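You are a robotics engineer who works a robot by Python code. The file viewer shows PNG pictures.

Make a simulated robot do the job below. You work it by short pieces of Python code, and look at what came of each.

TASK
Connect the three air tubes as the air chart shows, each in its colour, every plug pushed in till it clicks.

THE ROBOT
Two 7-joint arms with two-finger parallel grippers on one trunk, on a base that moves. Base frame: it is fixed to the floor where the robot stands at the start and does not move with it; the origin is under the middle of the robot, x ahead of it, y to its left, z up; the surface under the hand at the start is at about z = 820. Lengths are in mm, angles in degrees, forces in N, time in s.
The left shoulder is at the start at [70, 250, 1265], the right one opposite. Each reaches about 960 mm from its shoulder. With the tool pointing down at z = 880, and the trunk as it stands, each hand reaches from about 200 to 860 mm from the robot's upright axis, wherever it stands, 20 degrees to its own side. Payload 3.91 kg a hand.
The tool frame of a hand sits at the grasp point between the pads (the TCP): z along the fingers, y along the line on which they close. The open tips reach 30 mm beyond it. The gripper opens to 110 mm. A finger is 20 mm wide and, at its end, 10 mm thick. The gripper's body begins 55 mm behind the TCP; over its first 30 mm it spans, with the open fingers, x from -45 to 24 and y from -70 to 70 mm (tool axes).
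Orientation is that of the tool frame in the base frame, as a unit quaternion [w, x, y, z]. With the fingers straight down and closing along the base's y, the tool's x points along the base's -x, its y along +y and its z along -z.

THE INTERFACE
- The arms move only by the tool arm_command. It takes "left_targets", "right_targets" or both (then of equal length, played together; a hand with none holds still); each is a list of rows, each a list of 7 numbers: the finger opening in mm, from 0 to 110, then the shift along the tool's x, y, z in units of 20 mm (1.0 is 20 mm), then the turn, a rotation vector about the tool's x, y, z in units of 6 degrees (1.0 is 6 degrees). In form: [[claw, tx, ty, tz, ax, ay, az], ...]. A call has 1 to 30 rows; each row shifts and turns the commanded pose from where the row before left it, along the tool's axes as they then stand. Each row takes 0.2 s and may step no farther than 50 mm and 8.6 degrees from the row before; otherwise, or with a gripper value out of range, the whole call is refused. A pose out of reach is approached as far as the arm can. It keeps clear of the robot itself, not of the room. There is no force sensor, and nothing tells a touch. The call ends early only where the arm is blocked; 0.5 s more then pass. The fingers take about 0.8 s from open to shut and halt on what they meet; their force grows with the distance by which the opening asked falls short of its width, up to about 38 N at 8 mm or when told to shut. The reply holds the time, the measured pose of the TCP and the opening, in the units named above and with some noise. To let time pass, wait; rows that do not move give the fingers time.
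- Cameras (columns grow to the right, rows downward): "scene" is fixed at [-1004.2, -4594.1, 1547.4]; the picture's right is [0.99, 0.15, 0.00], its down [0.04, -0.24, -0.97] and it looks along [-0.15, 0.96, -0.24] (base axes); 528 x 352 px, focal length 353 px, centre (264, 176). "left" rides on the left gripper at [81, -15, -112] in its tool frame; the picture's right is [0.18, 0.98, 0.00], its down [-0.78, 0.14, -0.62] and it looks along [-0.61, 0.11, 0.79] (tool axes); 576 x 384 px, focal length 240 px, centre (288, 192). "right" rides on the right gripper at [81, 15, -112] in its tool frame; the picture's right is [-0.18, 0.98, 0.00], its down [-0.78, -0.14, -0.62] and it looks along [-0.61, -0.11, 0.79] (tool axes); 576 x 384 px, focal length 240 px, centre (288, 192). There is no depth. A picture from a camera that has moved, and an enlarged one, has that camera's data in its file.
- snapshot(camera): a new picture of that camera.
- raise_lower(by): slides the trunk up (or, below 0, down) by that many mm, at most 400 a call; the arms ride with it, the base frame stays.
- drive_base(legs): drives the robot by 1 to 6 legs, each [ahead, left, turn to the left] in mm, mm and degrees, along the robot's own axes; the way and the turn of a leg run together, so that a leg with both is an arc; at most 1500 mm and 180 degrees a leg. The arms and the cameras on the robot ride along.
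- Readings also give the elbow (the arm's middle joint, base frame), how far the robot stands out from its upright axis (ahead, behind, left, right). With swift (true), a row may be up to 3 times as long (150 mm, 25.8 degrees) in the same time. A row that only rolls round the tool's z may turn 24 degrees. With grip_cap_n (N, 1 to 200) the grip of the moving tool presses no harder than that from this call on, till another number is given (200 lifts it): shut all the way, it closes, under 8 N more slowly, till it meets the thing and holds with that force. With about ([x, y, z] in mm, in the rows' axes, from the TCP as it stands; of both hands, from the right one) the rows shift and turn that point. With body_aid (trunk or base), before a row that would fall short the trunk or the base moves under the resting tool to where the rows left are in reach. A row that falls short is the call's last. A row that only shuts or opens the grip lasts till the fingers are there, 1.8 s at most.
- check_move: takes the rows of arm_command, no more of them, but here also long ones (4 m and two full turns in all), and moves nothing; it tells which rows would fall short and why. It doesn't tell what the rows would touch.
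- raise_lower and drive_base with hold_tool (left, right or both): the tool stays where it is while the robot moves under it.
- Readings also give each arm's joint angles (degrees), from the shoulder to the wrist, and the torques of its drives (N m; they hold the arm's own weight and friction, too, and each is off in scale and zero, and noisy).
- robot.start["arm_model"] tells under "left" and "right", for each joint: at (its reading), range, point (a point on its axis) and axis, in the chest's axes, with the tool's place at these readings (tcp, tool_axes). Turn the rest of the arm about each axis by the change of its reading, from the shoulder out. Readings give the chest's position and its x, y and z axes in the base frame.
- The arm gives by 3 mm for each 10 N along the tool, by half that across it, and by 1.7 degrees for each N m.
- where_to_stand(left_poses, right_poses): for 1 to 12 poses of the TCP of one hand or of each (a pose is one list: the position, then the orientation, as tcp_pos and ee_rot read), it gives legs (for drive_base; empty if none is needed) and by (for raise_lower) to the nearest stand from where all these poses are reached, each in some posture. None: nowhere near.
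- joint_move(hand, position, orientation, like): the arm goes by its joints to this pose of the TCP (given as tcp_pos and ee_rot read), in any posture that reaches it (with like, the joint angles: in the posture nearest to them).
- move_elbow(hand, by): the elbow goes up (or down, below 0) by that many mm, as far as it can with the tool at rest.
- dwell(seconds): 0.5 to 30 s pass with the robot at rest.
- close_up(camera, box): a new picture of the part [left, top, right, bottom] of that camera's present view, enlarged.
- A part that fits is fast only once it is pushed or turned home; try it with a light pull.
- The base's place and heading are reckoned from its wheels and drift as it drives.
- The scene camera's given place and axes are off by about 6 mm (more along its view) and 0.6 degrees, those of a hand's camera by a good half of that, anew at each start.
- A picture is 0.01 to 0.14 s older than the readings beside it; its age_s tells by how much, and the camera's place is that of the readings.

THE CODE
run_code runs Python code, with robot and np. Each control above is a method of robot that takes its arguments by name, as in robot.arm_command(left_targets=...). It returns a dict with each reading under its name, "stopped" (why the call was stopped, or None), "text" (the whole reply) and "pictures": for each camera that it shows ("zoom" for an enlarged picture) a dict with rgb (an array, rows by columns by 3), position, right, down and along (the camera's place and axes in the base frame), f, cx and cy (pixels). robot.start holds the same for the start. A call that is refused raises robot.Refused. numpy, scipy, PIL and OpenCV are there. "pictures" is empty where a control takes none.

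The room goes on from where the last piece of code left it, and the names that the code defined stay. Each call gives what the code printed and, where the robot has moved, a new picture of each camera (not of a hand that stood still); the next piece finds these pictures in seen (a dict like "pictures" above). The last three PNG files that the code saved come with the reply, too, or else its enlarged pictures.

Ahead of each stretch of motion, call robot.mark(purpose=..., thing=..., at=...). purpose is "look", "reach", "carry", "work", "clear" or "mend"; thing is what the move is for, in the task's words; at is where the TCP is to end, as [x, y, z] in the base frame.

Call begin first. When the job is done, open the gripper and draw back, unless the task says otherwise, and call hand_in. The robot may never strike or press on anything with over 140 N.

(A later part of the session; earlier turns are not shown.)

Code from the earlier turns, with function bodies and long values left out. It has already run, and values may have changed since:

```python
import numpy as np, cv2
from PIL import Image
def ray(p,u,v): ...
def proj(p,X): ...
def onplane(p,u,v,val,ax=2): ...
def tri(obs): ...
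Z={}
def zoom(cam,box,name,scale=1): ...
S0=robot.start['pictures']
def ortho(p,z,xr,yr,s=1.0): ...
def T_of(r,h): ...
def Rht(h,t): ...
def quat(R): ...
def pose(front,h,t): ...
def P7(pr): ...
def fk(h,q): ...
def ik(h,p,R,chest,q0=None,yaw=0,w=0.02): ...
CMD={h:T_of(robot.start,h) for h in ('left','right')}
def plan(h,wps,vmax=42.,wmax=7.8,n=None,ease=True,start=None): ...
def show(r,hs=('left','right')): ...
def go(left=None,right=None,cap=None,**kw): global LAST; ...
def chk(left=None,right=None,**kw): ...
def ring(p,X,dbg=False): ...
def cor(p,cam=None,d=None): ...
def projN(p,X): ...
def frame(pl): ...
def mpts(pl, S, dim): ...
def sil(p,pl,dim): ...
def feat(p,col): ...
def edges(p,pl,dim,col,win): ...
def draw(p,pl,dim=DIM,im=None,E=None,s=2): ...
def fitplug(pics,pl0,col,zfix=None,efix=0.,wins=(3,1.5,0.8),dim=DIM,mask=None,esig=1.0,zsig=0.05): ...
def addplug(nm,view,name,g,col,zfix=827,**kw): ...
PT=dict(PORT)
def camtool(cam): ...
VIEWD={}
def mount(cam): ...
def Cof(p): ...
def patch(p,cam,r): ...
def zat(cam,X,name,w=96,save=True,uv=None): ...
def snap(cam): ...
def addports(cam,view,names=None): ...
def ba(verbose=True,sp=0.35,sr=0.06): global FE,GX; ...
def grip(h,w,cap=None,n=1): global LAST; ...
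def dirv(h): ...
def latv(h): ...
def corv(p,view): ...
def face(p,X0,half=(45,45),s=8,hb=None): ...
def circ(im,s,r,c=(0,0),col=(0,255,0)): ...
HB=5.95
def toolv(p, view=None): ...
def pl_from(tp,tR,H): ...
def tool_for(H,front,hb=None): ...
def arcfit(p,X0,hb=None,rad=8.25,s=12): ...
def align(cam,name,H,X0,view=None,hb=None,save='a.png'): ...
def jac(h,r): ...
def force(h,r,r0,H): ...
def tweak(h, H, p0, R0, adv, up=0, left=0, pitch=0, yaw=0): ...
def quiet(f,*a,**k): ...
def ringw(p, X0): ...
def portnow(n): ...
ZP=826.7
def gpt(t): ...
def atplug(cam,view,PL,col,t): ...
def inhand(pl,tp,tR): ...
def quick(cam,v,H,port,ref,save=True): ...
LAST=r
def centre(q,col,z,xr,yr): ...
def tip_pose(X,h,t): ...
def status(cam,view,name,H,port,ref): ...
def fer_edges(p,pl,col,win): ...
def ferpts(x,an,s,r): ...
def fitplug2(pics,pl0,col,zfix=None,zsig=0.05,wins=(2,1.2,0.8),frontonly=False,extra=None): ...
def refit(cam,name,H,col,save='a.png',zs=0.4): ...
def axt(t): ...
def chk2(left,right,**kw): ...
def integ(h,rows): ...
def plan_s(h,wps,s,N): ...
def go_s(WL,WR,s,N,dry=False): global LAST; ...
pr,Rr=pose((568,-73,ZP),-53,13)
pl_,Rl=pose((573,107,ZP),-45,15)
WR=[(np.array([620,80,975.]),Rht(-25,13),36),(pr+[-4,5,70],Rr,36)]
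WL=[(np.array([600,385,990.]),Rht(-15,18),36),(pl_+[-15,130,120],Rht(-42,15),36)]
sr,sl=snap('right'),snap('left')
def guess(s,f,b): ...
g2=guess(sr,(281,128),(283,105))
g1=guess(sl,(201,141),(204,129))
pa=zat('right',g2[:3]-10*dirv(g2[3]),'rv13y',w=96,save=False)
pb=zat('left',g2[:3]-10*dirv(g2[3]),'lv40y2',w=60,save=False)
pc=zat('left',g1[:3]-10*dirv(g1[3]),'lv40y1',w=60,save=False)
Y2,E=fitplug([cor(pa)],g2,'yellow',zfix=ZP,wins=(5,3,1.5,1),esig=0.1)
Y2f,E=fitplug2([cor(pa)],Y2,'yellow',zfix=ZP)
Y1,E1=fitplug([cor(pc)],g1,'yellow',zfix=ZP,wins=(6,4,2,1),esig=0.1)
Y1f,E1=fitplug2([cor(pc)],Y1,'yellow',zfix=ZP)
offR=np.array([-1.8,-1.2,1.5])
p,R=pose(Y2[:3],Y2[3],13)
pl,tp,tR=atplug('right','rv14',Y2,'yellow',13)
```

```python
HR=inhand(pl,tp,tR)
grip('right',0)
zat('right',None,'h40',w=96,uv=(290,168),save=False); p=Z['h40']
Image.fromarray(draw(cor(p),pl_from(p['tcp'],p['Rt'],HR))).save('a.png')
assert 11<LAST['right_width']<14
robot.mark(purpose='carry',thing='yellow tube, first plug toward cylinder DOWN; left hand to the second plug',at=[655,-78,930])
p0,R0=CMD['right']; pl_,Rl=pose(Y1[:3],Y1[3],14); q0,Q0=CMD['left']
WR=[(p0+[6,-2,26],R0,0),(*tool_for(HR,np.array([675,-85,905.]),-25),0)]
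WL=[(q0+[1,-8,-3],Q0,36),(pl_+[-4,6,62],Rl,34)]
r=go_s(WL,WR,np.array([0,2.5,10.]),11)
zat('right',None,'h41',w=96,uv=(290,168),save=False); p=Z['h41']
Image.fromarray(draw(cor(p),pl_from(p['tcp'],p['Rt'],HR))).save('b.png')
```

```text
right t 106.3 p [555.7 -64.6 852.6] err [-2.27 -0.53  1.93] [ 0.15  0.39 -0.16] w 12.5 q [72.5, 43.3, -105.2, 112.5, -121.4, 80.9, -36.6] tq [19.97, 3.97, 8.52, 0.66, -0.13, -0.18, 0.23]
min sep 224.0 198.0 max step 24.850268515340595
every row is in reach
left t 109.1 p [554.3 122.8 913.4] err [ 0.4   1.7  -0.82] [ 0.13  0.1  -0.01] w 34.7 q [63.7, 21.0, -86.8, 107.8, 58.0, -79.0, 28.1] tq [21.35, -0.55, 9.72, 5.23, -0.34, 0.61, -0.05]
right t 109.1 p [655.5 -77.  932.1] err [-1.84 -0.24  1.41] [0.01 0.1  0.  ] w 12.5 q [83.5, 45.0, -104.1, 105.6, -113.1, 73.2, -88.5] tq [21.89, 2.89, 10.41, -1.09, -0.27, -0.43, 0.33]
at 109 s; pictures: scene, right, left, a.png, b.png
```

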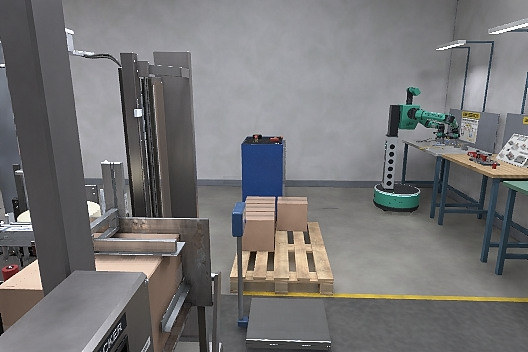

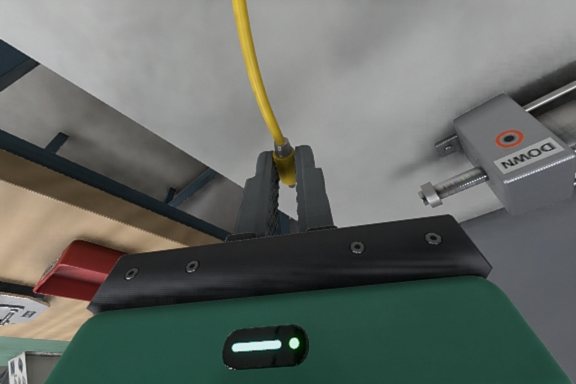

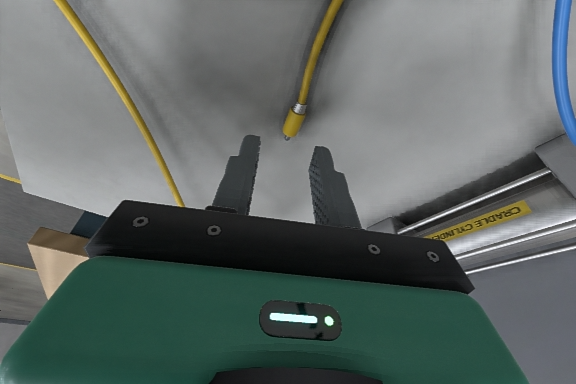

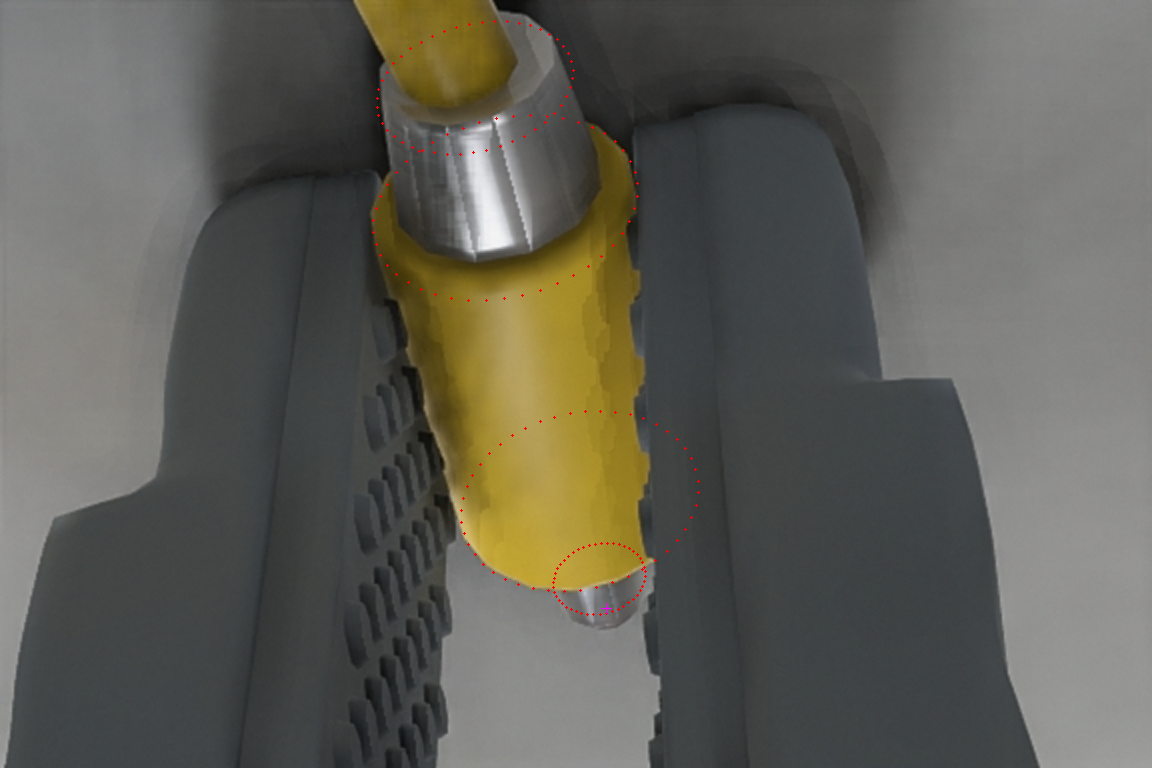

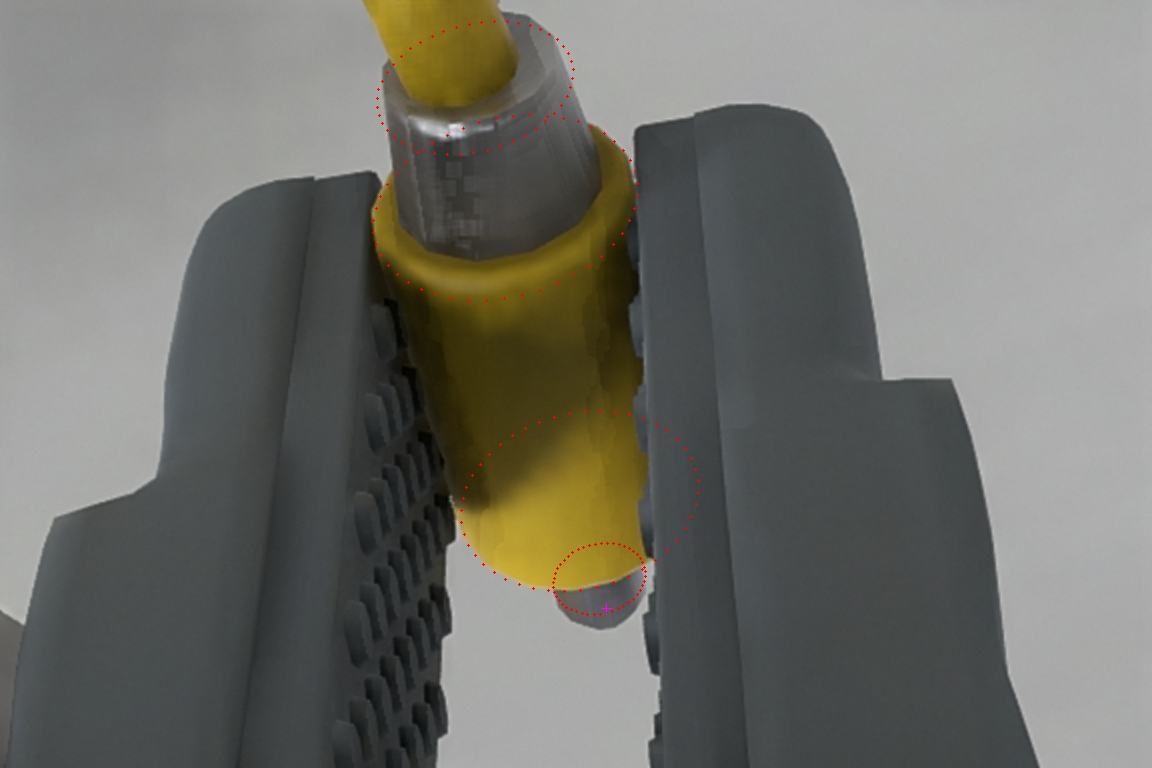

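```python
quiet(addports,'right','rv15')
sl=snap('left'); g1=guess(sl,(290,131),(298,113)); print(g1)
pc=zat('left',g1[:3]-10*dirv(g1[3]),'lv41y',w=96,save=False)
Y1,E1=fitplug([cor(pc)],g1,'yellow',zfix=ZP,wins=(5,3,1.5,1),esig=0.1); Y1f,_=fitplug2([cor(pc)],Y1,'yellow',zfix=ZP)
Image.fromarray(draw(cor(pc),Y1,E=E1[0])).save('b.png')
offL=np.array([0.3,2.2,-0.9]); p,R=pose(Y1[:3],Y1[3],14)
robot.mark(purpose='reach',thing='yellow tube, second plug',at=[float(x) for x in p])
WL=[(p-offL+[-2,3,28],R,32),(p-offL,R,30)]
chk(left=WL,vmax=22)
```

```text
[575.79  98.27 826.7  -67.79   0.  ]
plug [576.08  97.64 826.69 -66.07  -0.  ] n 46 med res mm 0.029
plug2 [575.91  97.9  826.69 -65.85  -2.95] n 69 med 0.045
left 3 every row is in reach
at 109 s; pictures: scene, b.png
```

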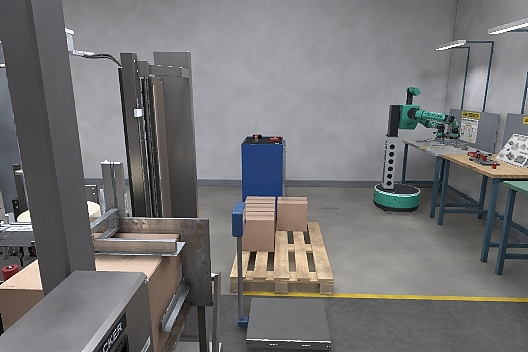

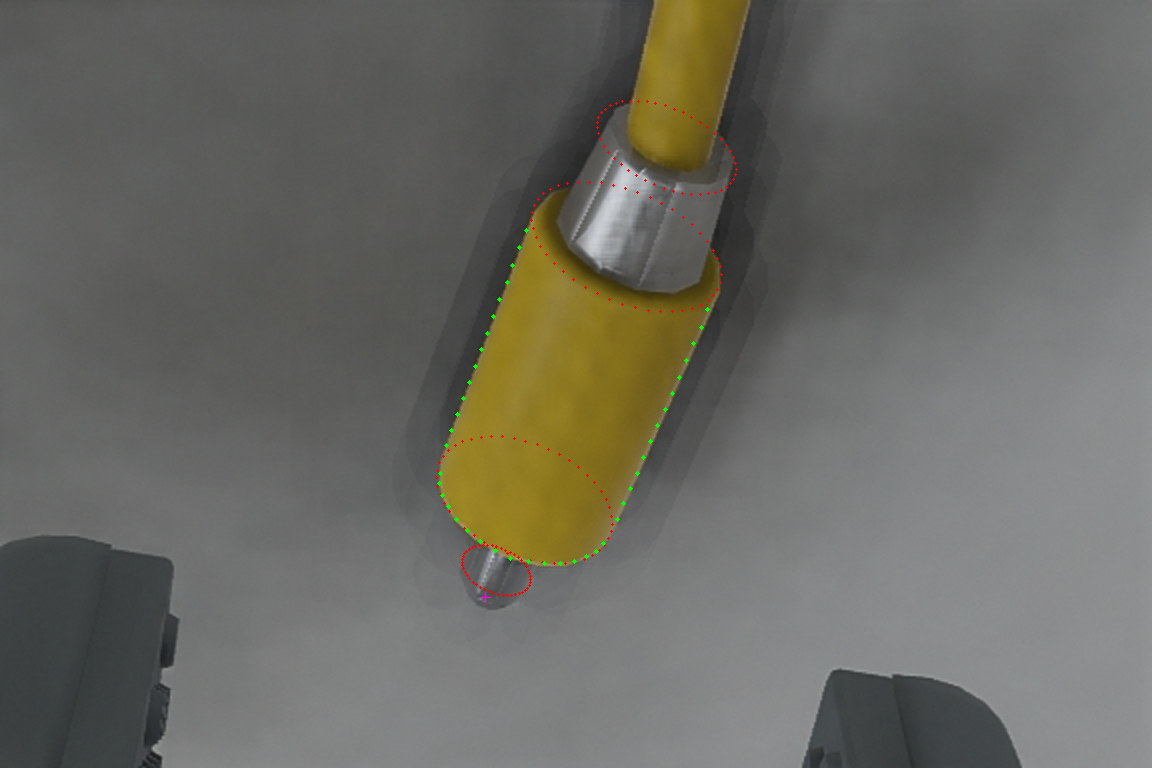

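```python
r=go(left=WL,vmax=18)
pl,tp,tR=atplug('left','lv42',Y1,'yellow',14)
plf,_=fitplug2([cor(Z['lv42g'])],pl,'yellow',zfix=ZP)
_=fitplug2([cor(Z['rv14g'])],[562.8,-82.5,ZP,-67,0],'yellow',zfix=ZP)
```

```text
left t 110.6 p [569.1 114.6 851.1] err [ 1.13  1.56 -2.02] [ 0.06 -0.02 -0.09] w 30.3 q [61.2, 19.5, -90.4, 100.1, 57.2, -71.6, 16.8] tq [21.8, -0.76, 9.29, 5.51, -0.26, 0.49, -0.01]
view None
plug [577.25  97.7  826.69 -65.95   0.  ] n 46 med res mm 0.08
in tool [-12.36   0.63  28.2 ] want [-12.51   0.    29.43] low corner z 819.5779785174359 off [ 1.13  1.56 -2.02] shift needed [0.4  0.66 1.16]
plug2 [577.09  97.95 826.69 -66.07  -3.02] n 69 med 0.048
plug2 [562.81 -82.43 826.71 -67.11  -0.58] n 69 med 0.041
at 111 s; pictures: scene, left, a.png
```

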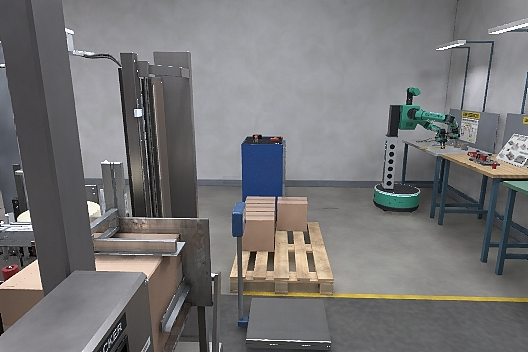

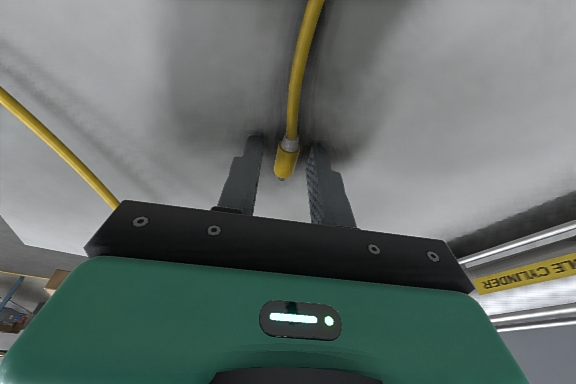

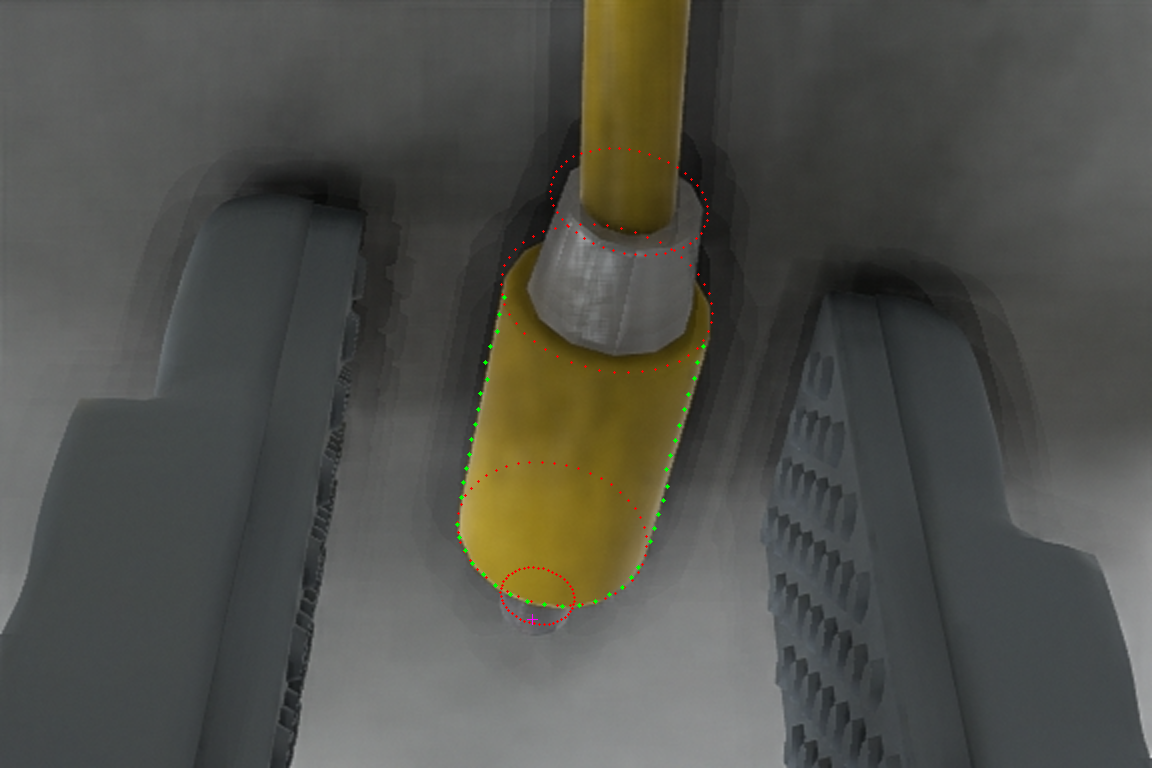

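```python
HL=inhand(np.r_[plf[:4],-2.5],tp+[0,0,0.6],tR)
grip('left',0)
assert 11<LAST['left_width']<14
zat('left',None,'h42',w=96,uv=(286,164),save=False)
HLn=refit('left','h42',HL,'yellow'); t=np.degrees(np.arctan2(HLn[1][2],-HLn[1][0]))-0.6; HL=(HLn[0],axt(t))
offL=np.array([0.0,2.8,-1.0]); offR=np.array([-0.8,0.3,0.6])
pA,RA=tool_for(HL,PT['A']-19*dirv(HB)+[0,0,-0.5]); pD,RD=tool_for(HR,PT['DOWN']-19*dirv(HB)+[0,0,-0.5])
q0,Q0=CMD['left']
WL=[(q0+[-3,10,35],Q0,0),(*tool_for(HL,np.array([560,290,995.]),-35),0),(*tool_for(HL,np.array([600,465,985.]),-2),0),(*tool_for(HL,np.array([685,484,900.]),5),0),(pA-offL,RA,0)]
WR=[(*tool_for(HR,np.array([676,-84,905.]),-25),0),(*tool_for(HR,np.array([690,-45,905.]),-15),0),(*tool_for(HR,np.array([715,20,897.]),-2),0),(*tool_for(HR,np.array([740,52,878.]),4),0),(pD-offR,RD,0)]
robot.mark(purpose='carry',thing='yellow tube, both plugs to CRADLE A and DOWN',at=[float(x) for x in pA])
r=go_s(WL,WR,np.array([0,1.8,8.3,14.3,18.5,20.5]),22)
REF=LAST
quiet(addports,'left','lv43'); quiet(addports,'right','rv16'); ba(['A','DOWN'],sp=0.8); print(VIEWD.get('lv43'),VIEWD.get('rv16'))
zat('left',None,'h43',w=96,uv=(286,172),save=False); gapL,needL=align('left','h43',HL,PT['A'],'lv43',save='b.png')
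zat('right',None,'h44',w=96,uv=(290,172),save=False); gapR,needR=align('right','h44',HR,PT['DOWN'],'rv16',save='c.png')
u,v=proj(S0['scene'],[580,250,860]); p=zoom('scene',[u-24,v-12,u+24,v+20],'s13',2)
```

```text
left t 111.2 p [569.  114.8 851.9] err [ 1.03  1.76 -1.22] [ 0.03  0.14 -0.11] w 12.3 q [61.2, 19.5, -90.4, 99.9, 57.3, -71.6, 16.6] tq [22.16, -1.38, 9.22, 5.58, -0.24, 0.48, -0.03]
plug2 [576.87  96.97 826.81 -65.79  -1.7 ] n 38 med 0.032
H [-12.95  -0.02  29.01] tilt 15.48 was [-11.92   0.    28.7 ] 16.36
min sep 222.0 191.0 max step 40.70823267962339
every row is in reach
left t 116.5 p [697.2 484.6 894. ] err [ 0.71  3.99 -1.14] [0.11 0.15 0.2 ] w 12.3 q [60.0, 53.2, -76.7, 96.8, 59.0, -71.6, 52.0] tq [20.68, 6.06, 10.04, 3.91, -0.33, 0.41, -0.03]
right t 116.5 p [739.5  58.5 895.2] err [-1.35  1.03  0.52] [-0.09  0.16 -0.08] w 12.5 q [80.4, 24.7, -103.1, 83.6, -108.7, 65.2, -120.7] tq [27.0, 1.45, 10.59, -1.58, -0.17, -0.48, 0.42]
cost 89.5 dof 250 left [ 1.53  1.73  0.18 -0.45  0.14  0.03] [0.19 0.32 0.45 0.06 0.05 0.04] 
right [ 0.43 -1.95  2.4  -0.11 -0.02  0.16] [0.26 0.4  0.47 0.1  0.06 0.04] {'old': array([-0.32,  2.45,  0.05])} FE [ 0.77 -0.31 -0.42]
A [735.32 487.43 869.93] [0.46 0.29 0.4 ]
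DOWN [778.37  61.75 870.07] [0.46 0.29 0.46]
max obs res 0.51 ('lv2', 'k2') max view [1.66 1.22 1.3  0.03 0.05 0.05]
[ 0.24 -0.77  0.19  0.01  0.   -0.  ] None
arc n 127 med 0.07 c(right,up) [ 0.02 -0.13]
gap 18.71 plug head/elev [ 6.01 -0.28] tip(right,up) [-1.32 -1.52] need [1.34 1.39]
arc n 129 med 0.07 c(right,up) [-0.11 -0.68]
gap 19.62 plug head/elev [ 5.85 -0.26] tip(right,up) [-0.68 -0.7 ] need [0.57 0.02]
s13 (352, 528, 3) 3879.4 -1672.0 506.0
at 117 s; pictures: scene, right, left, b.png, c.png, s13.png
```

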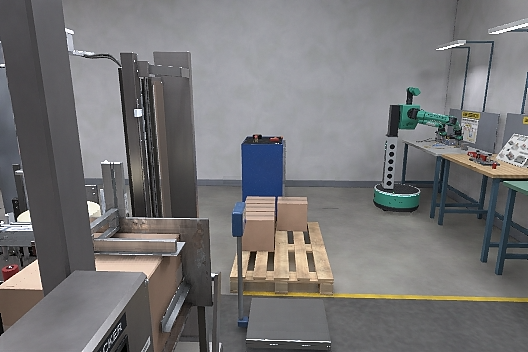

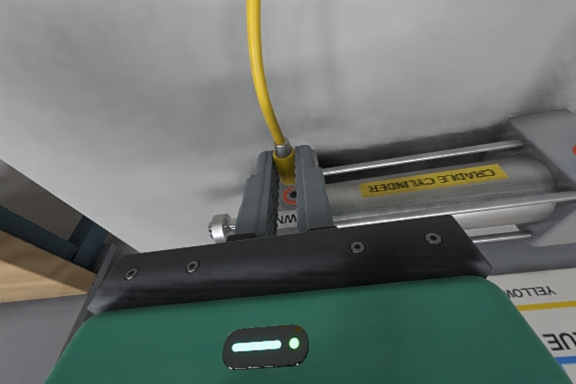

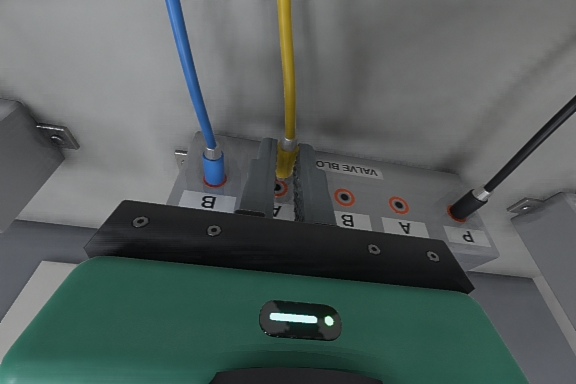

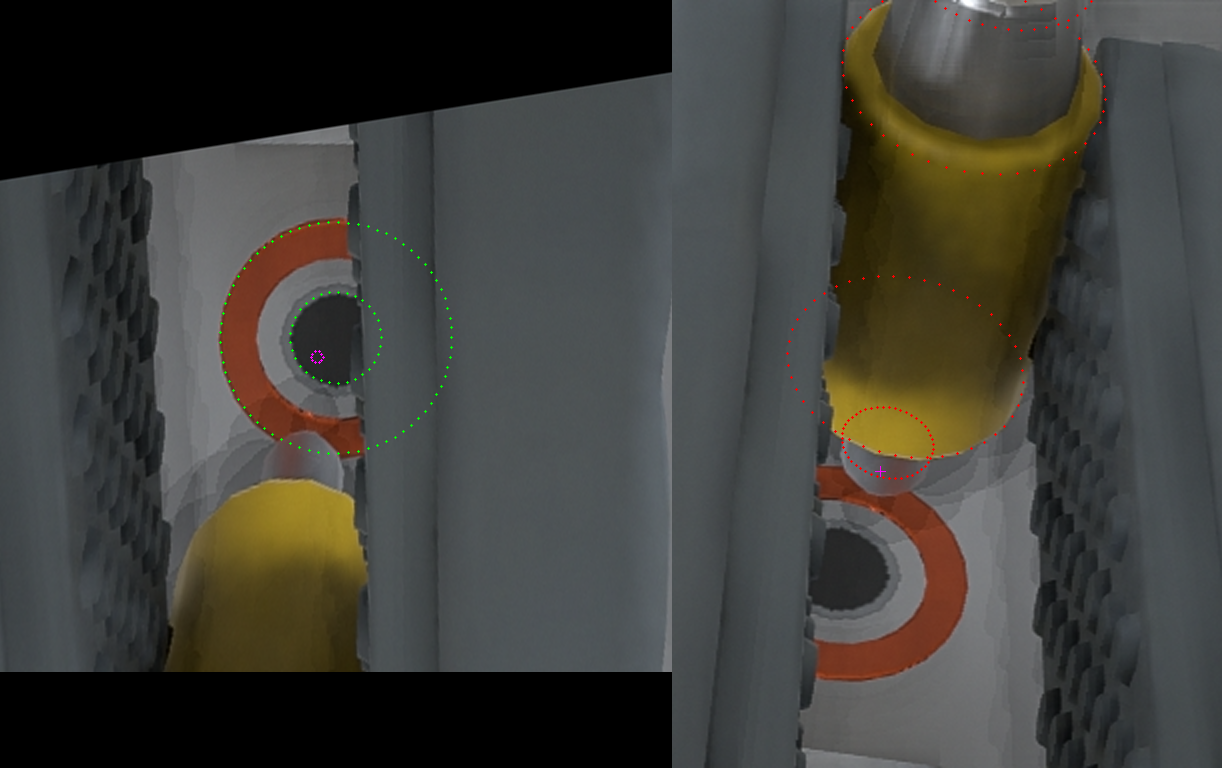

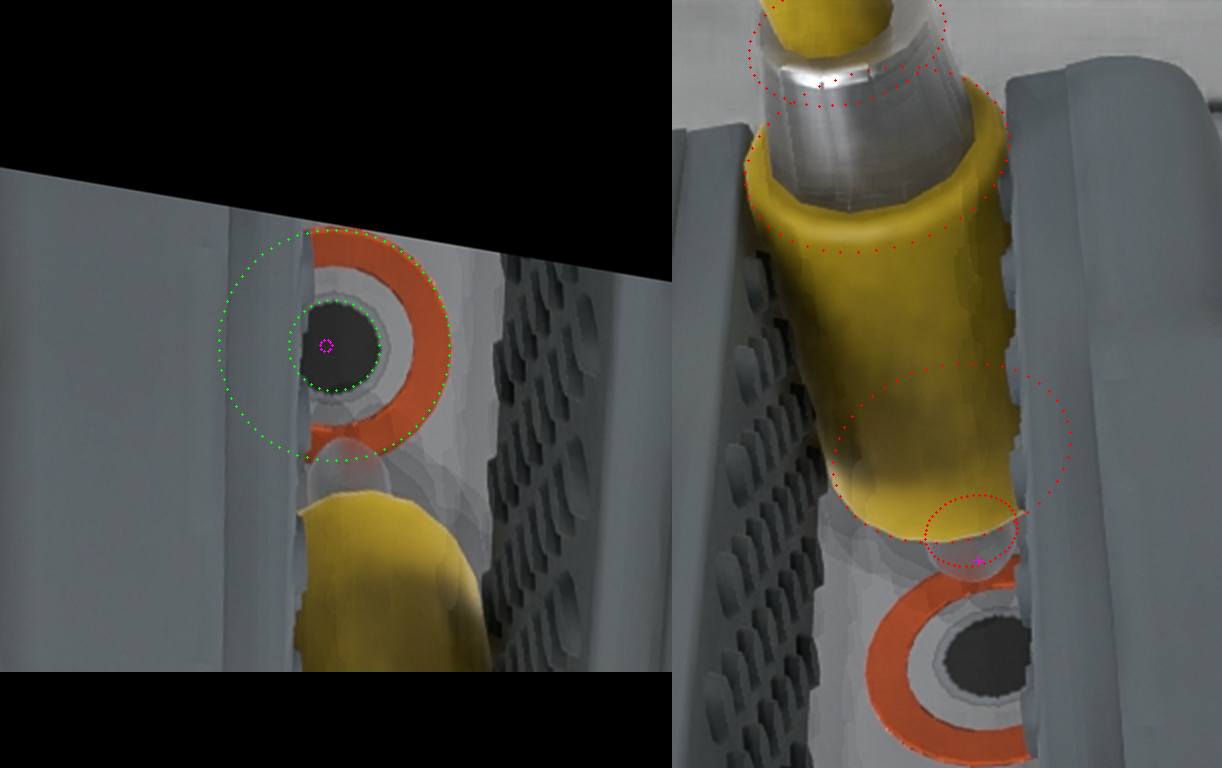

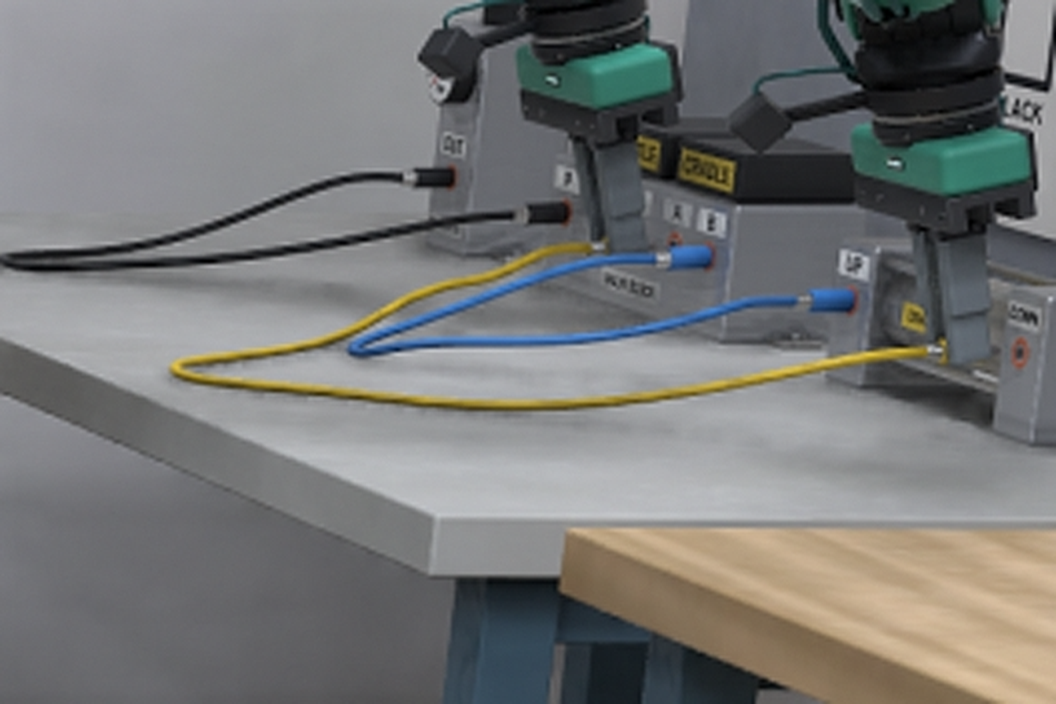

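```python
H=HL; p0,R0=CMD['left']; PS=(p0-1.25*latv(HB)+[0,0,0.9],R0); G0=gapL
robot.mark(purpose='work',thing='push yellow plug into CRADLE A',at=[float(x) for x in PS[0]+18*dirv(HB)])
r=go(left=[(*tweak('left',H,*PS,3.5),0),(*tweak('left',H,*PS,G0-2,up=0.2,pitch=0.6),0),(*tweak('left',H,*PS,G0+8,up=0.3,pitch=1.0),0)],vmax=3.5)
g,F=quick('left','lv44',H,'A',REF)
```

```text
left t 118.6 p [716.  485.3 895.3] err [-6.76  3.2  -0.69] [-0.09  1.5  -0.05] w 12.3 q [60.8, 50.9, -76.2, 92.4, 60.3, -71.9, 49.3] tq [30.36, 6.21, 16.09, -0.59, -3.4, 2.85, -0.06]
gap 0.53 F [18.82  1.17  2.59] j6 2.85 head/elev [ 5.9  -0.57] ringw 6.25 w 12.3 view lv44
at 119 s; pictures: scene, left, a.png
```

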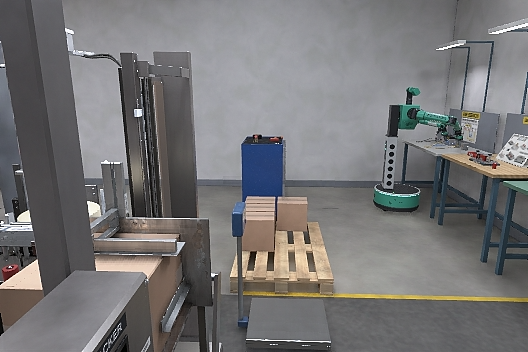

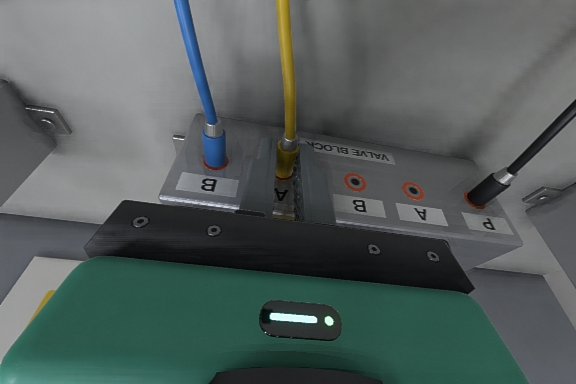

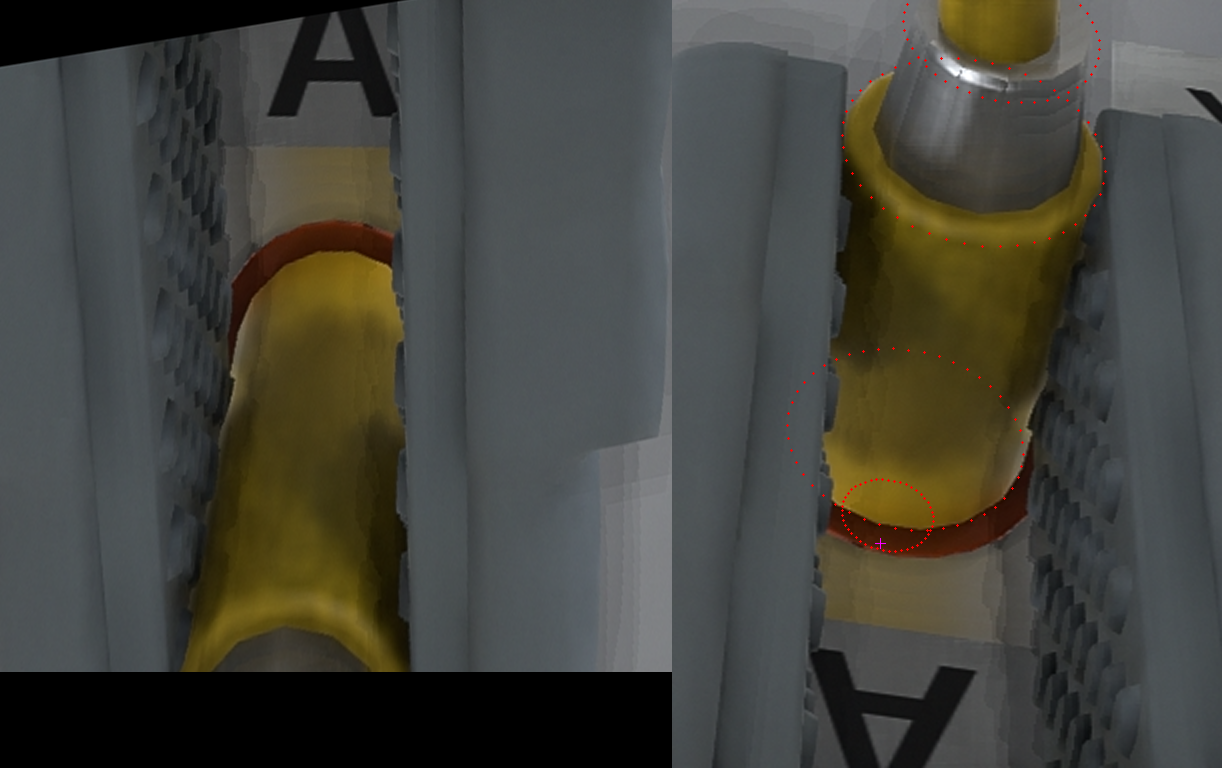

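```python
robot.mark(purpose='work',thing='light pull on yellow plug in CRADLE A',at=[float(x) for x in PS[0]+16*dirv(HB)])
r=go(left=[(*tweak('left',H,*PS,G0-2.0,up=0.0),0)],vmax=4)
g,F=quick('left','lv45',H,'A',REF)
```

```text
left t 119.4 p [715.8 485.3 895.1] err [ 2.56  4.2  -0.94] [ 0.16  0.04 -0.15] w 12.3 q [60.5, 51.5, -76.0, 93.7, 59.6, -71.8, 50.0] tq [21.86, 6.97, 11.06, 4.63, -0.3, 0.11, -0.04]
gap 0.51 F [-2.46  0.93  4.06] j6 0.11 head/elev [ 5.87 -0.17] ringw 6.45 w 12.3 view lv45
at 119 s; pictures: scene, a.png
```

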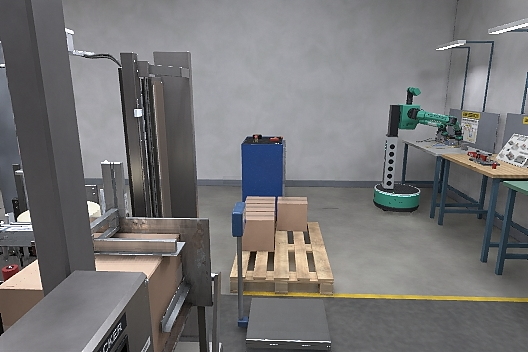

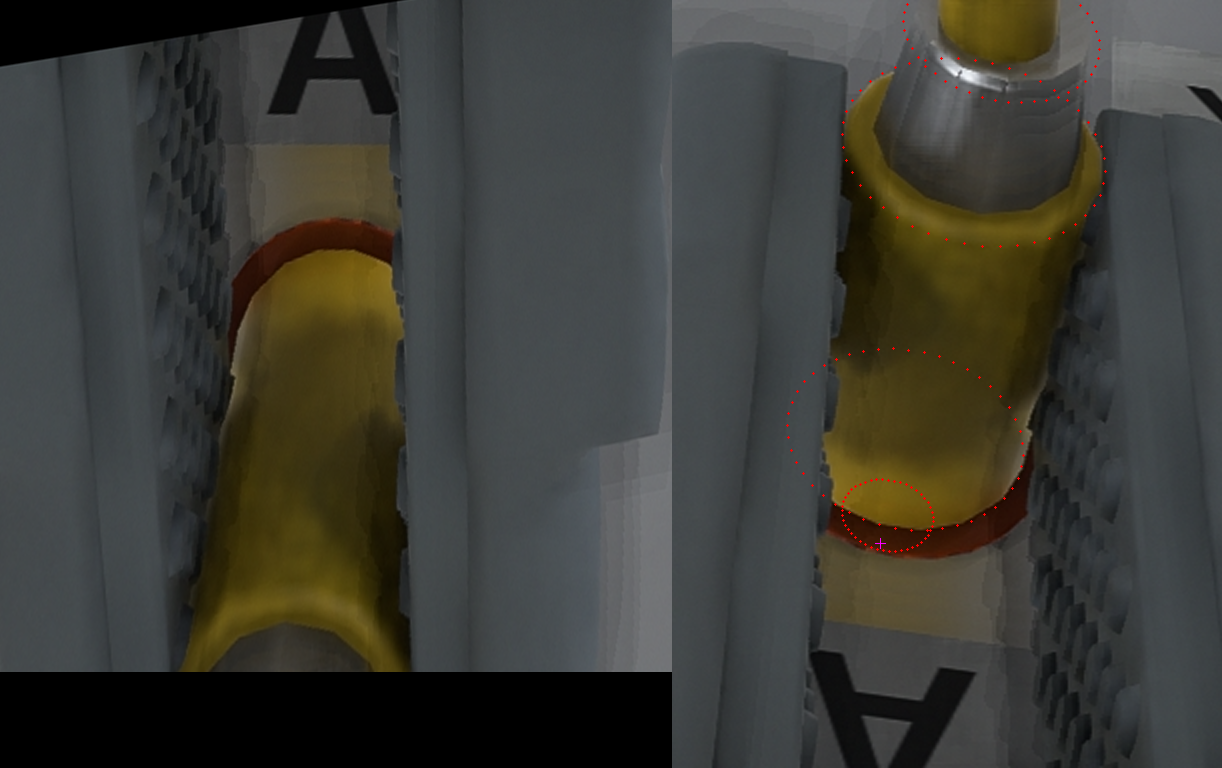

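```python
pa,Ra=CMD['left']
robot.mark(purpose='clear',thing='yellow plug in CRADLE A',at=[float(x) for x in pa-110*Ra[:,2]+[-60,0,0]])
quiet(grip,'left',28)
r=go(left=[(pa-34*Ra[:,2],Ra,30),(pa-110*Ra[:,2]+[-60,0,0],Ra,110)],vmax=24)
REF=LAST
quiet(addports,'left','lv46'); quiet(addports,'right','rv17'); ba(False,sp=0.8)
ims=[]
for n in ('B','A','P','OUT'):
    p=zat('left',PT[n]-10*dirv(HB),'o'+n,w=60,save=False); ims.append(draw(corv(p,'lv46'),np.r_[PT[n],HB,0],s=1))
Image.fromarray(np.vstack([np.hstack(ims[:2]),np.hstack(ims[2:])])).save('a.png')
zat('right',None,'h45',w=96,uv=(290,176),save=False); gapR2,needR2=align('right','h45',HR,PT['DOWN'],'rv17',save='b.png')
```

```text
left t 123.0 p [ 622.8  481.6 1002.1] err [-2.34  3.43 -0.25] [-0.18 -0.2  -0.08] w 110.1 q [66.8, 63.3, -74.2, 116.5, 65.5, -81.7, 58.7] tq [16.68, 4.95, 9.62, 2.59, -0.26, 0.48, -0.06]
arc n 122 med 0.08 c(right,up) [ 0.65 -0.83]
gap 19.43 plug head/elev [ 5.84 -0.2 ] tip(right,up) [ 0.84 -0.93] need [-0.19  0.1 ]
at 123 s; pictures: scene, left, a.png, b.png
```

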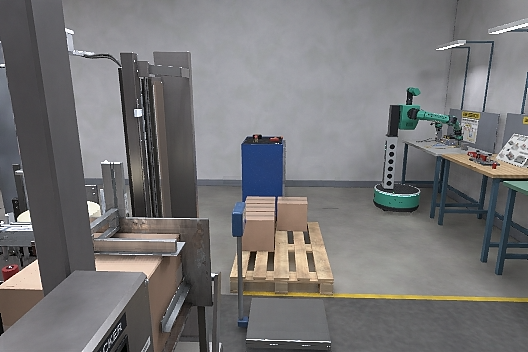

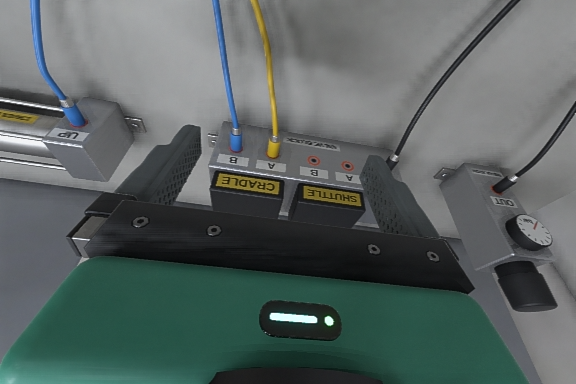

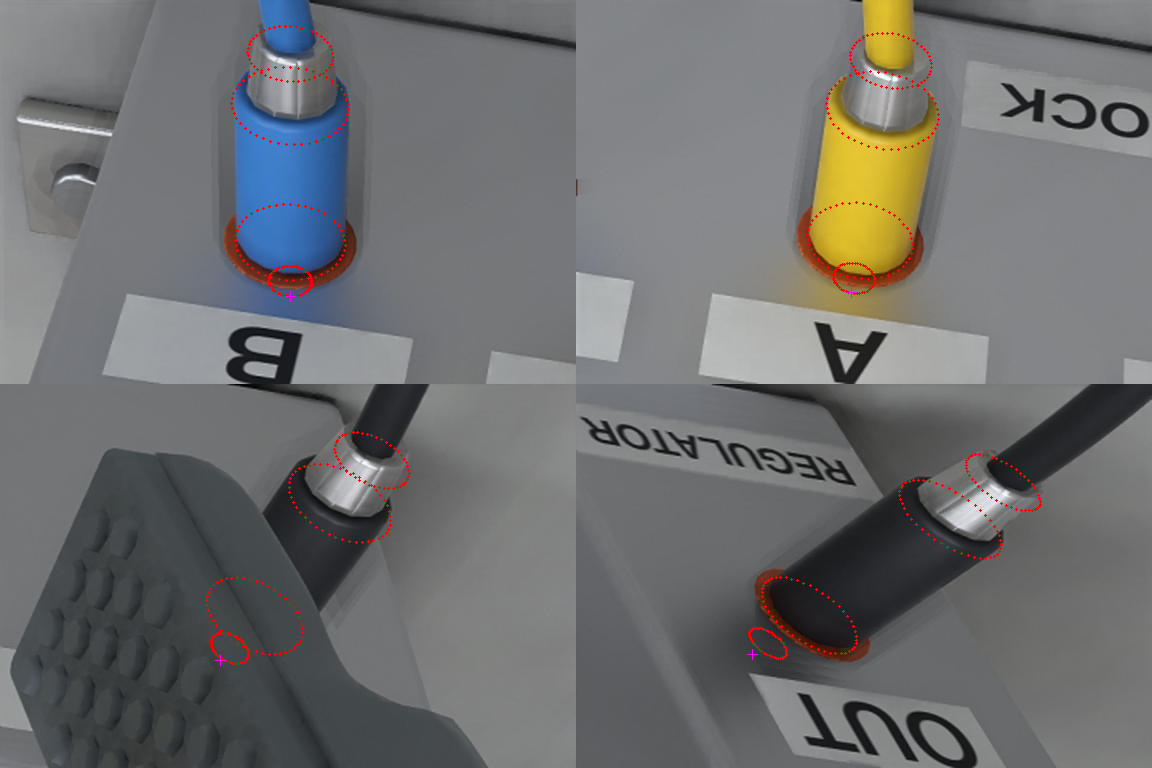

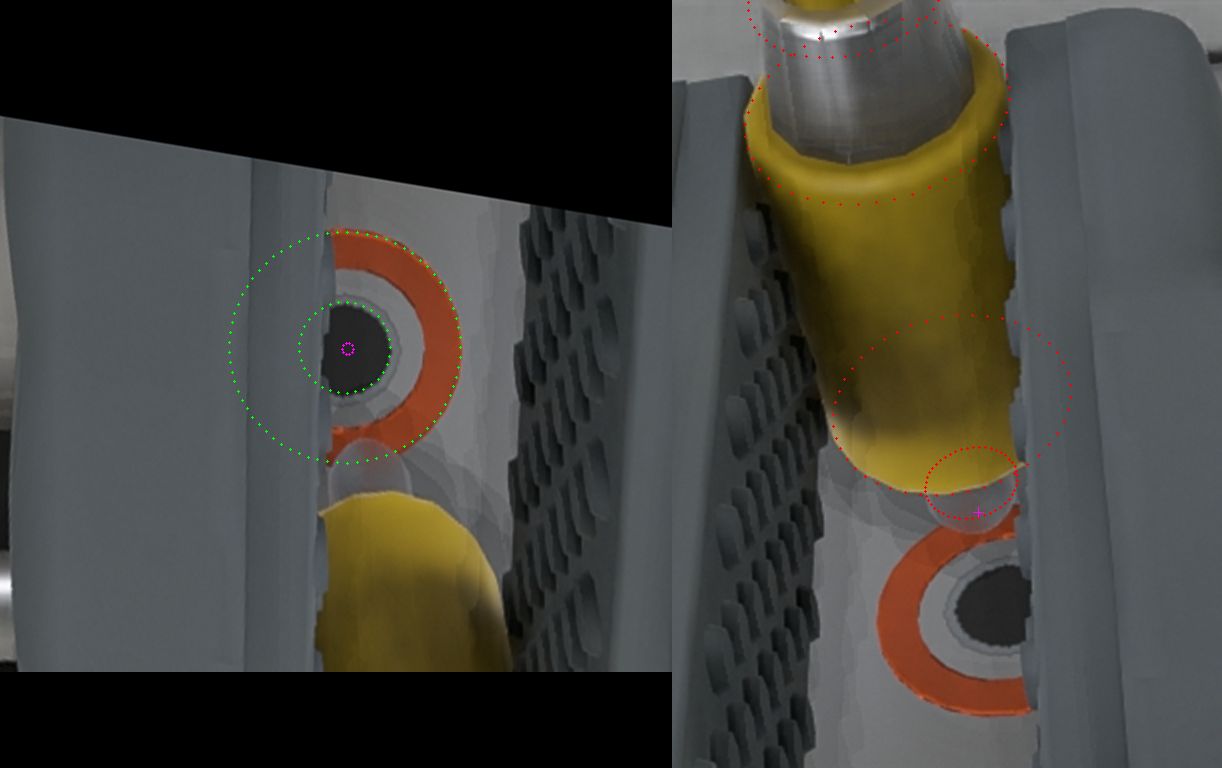

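```python
H=HR; p0,R0=CMD['right']; PS=(p0+[0,0,-0.4]+0.1*latv(HB),R0); G0=19.2
robot.mark(purpose='work',thing='push yellow plug into cylinder DOWN',at=[float(x) for x in PS[0]+19*dirv(HB)])
r=go(right=[(*tweak('right',H,*PS,5),0),(*tweak('right',H,*PS,G0-2,up=0.2,pitch=0.6),0),(*tweak('right',H,*PS,G0+8.5,up=0.3,pitch=1.1),0)],vmax=3.5)
g,F=quick('right','rv18',H,'DOWN',REF)
```

```text
right t 125.0 p [760.2  58.9 895.1] err [-7.7  -1.49  0.9 ] [-0.31  1.25 -0.09] w 12.5 q [80.8, 22.4, -103.6, 78.3, -106.3, 64.3, -124.1] tq [34.17, 1.47, 14.31, -5.5, -2.4, -2.57, 0.2]
gap -0.96 F [14.86  1.64  2.28] j6 -2.57 head/elev [ 5.85 -0.2 ] ringw 7.3 w 12.5 view None
at 125 s; pictures: scene, right, a.png
```

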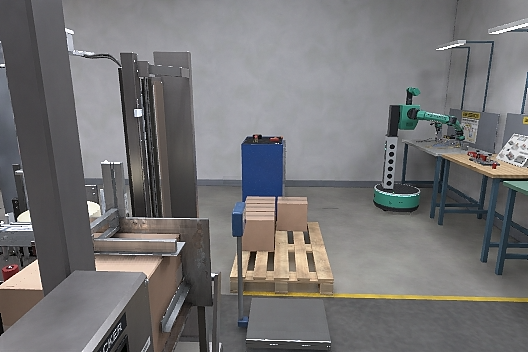

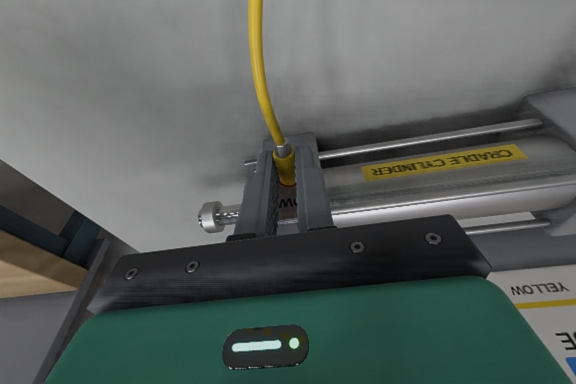

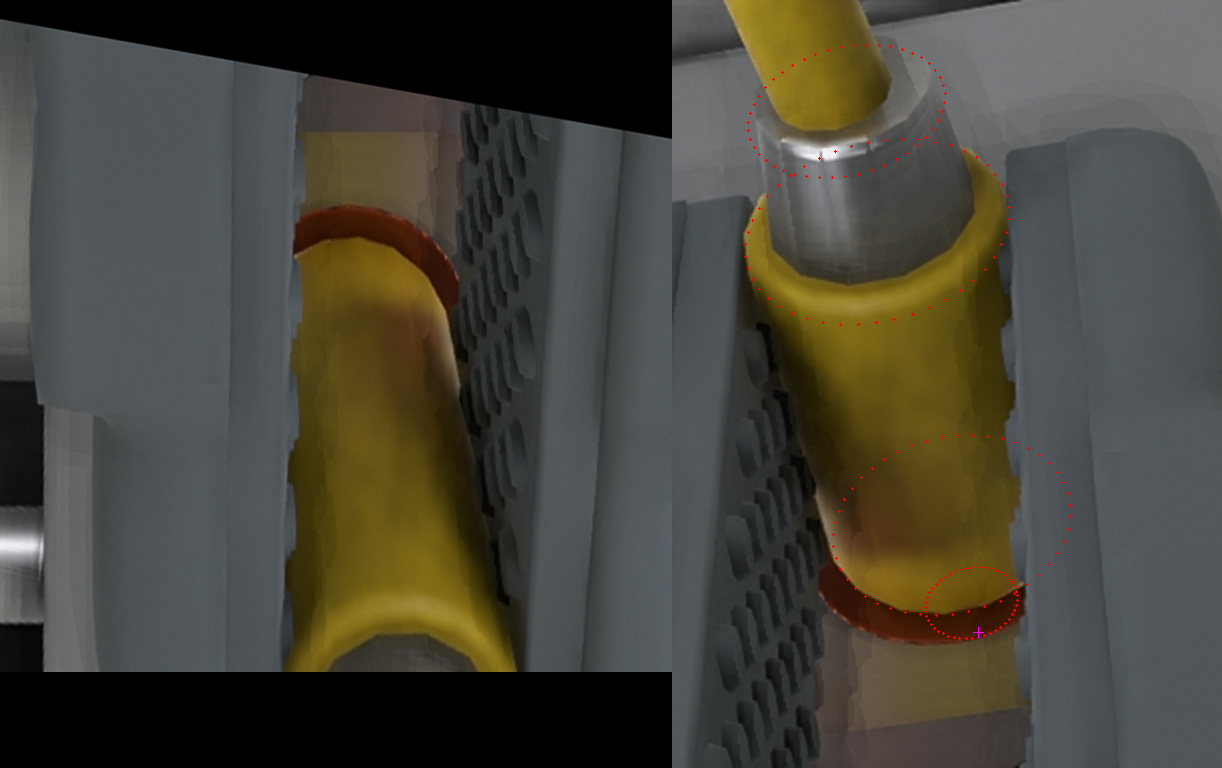

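```python
robot.mark(purpose='work',thing='light pull on yellow plug in DOWN',at=[float(x) for x in PS[0]+18*dirv(HB)])
r=go(right=[(*tweak('right',H,*PS,G0-1.2,up=0.1),0)],vmax=4)
g,F=quick('right','rv19',H,'DOWN',REF)
```

```text
right t 126.0 p [760.2  58.7 895.2] err [ 1.46 -0.74  0.82] [ 0.25  0.29 -0.04] w 12.5 q [80.9, 23.1, -103.5, 79.4, -106.5, 64.2, -123.5] tq [29.02, 1.32, 10.93, -0.16, 0.24, 0.11, 0.25]
gap -0.93 F [-4.79 -0.99  5.72] j6 0.11 head/elev [ 5.77 -0.21] ringw 7.4 w 12.5 view None
at 126 s; pictures: scene, a.png
```

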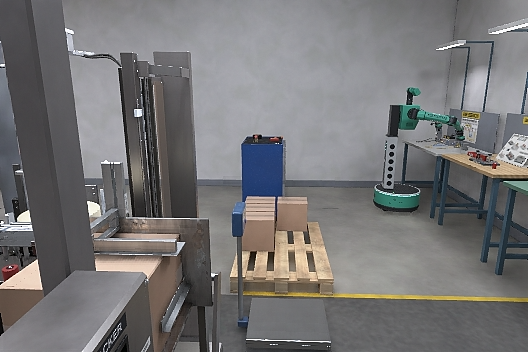

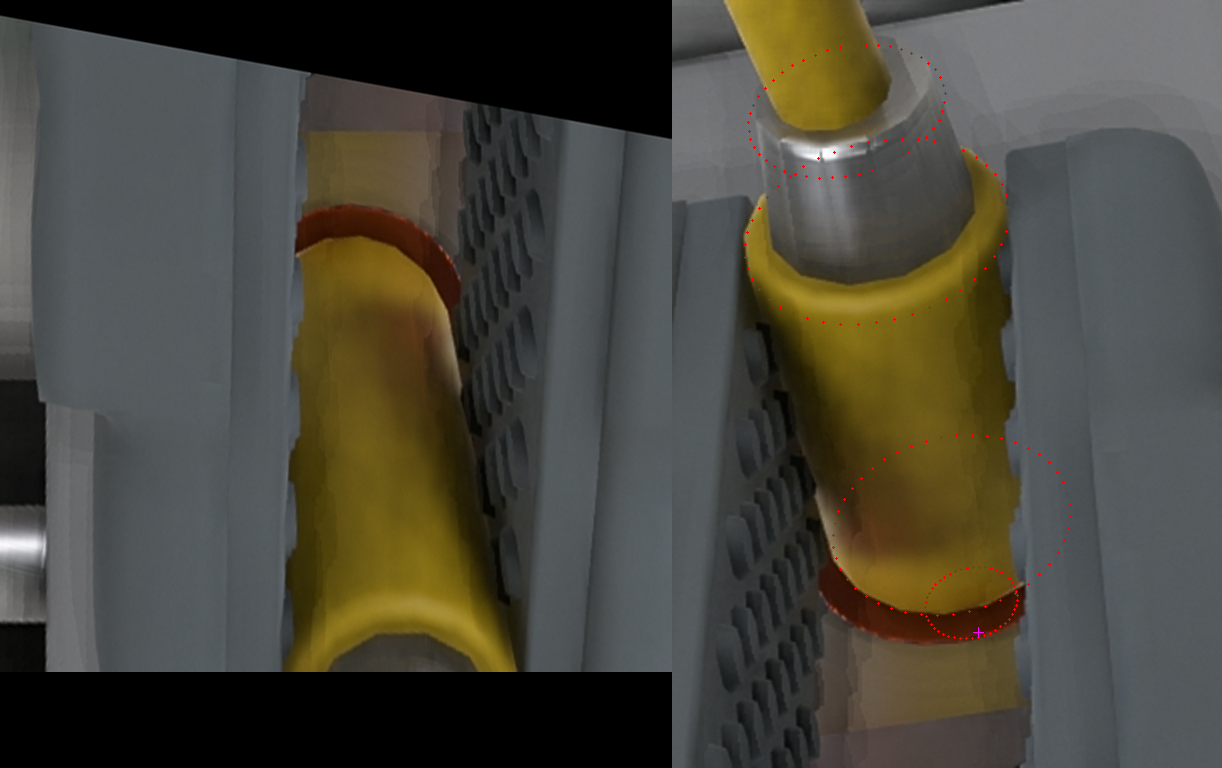

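```python
pa,Ra=CMD['right']
robot.mark(purpose='clear',thing='yellow plug in DOWN',at=[float(x) for x in pa-115*Ra[:,2]+[-70,0,0]])
quiet(grip,'right',34)
r=go(right=[(pa-34*Ra[:,2],Ra,40),(pa-115*Ra[:,2]+[-70,0,0],Ra,110)],vmax=26)
ims=[]
for n in ('DOWN','UP'):
    p=zat('right',PT[n]-10*dirv(HB),'o'+n,w=60,save=False); ims.append(p['rgb'])
for n in ('B','A','UP','OUT'):
    p=zat('left',PT[n]-10*dirv(HB),'oo'+n,w=60,save=False); ims.append(p['rgb'])
Image.fromarray(np.vstack([np.hstack(ims[:3]),np.hstack(ims[3:])])).resize((1296,576)).save('a.png')
zoom('scene',[418,122,478,162],'s14',2)
zoom('scene',[456,116,486,140],'s15',2)
```

```text
right t 128.6 p [ 661.5   56.1 1008.5] err [-2.1  -0.72  1.93] [-0.05 -0.19 -0.19] w 109.4 q [90.3, 32.2, -100.8, 105.0, -105.1, 74.9, -110.1] tq [22.86, 0.88, 10.82, -1.62, -0.07, -0.34, 0.29]
s14 (352, 528, 3) 3103.5 -1355.2 475.2
s15 (352, 528, 3) 5172.5 -2772.0 880.0
at 129 s; pictures: scene, right, a.png, s14.png, s15.png
```

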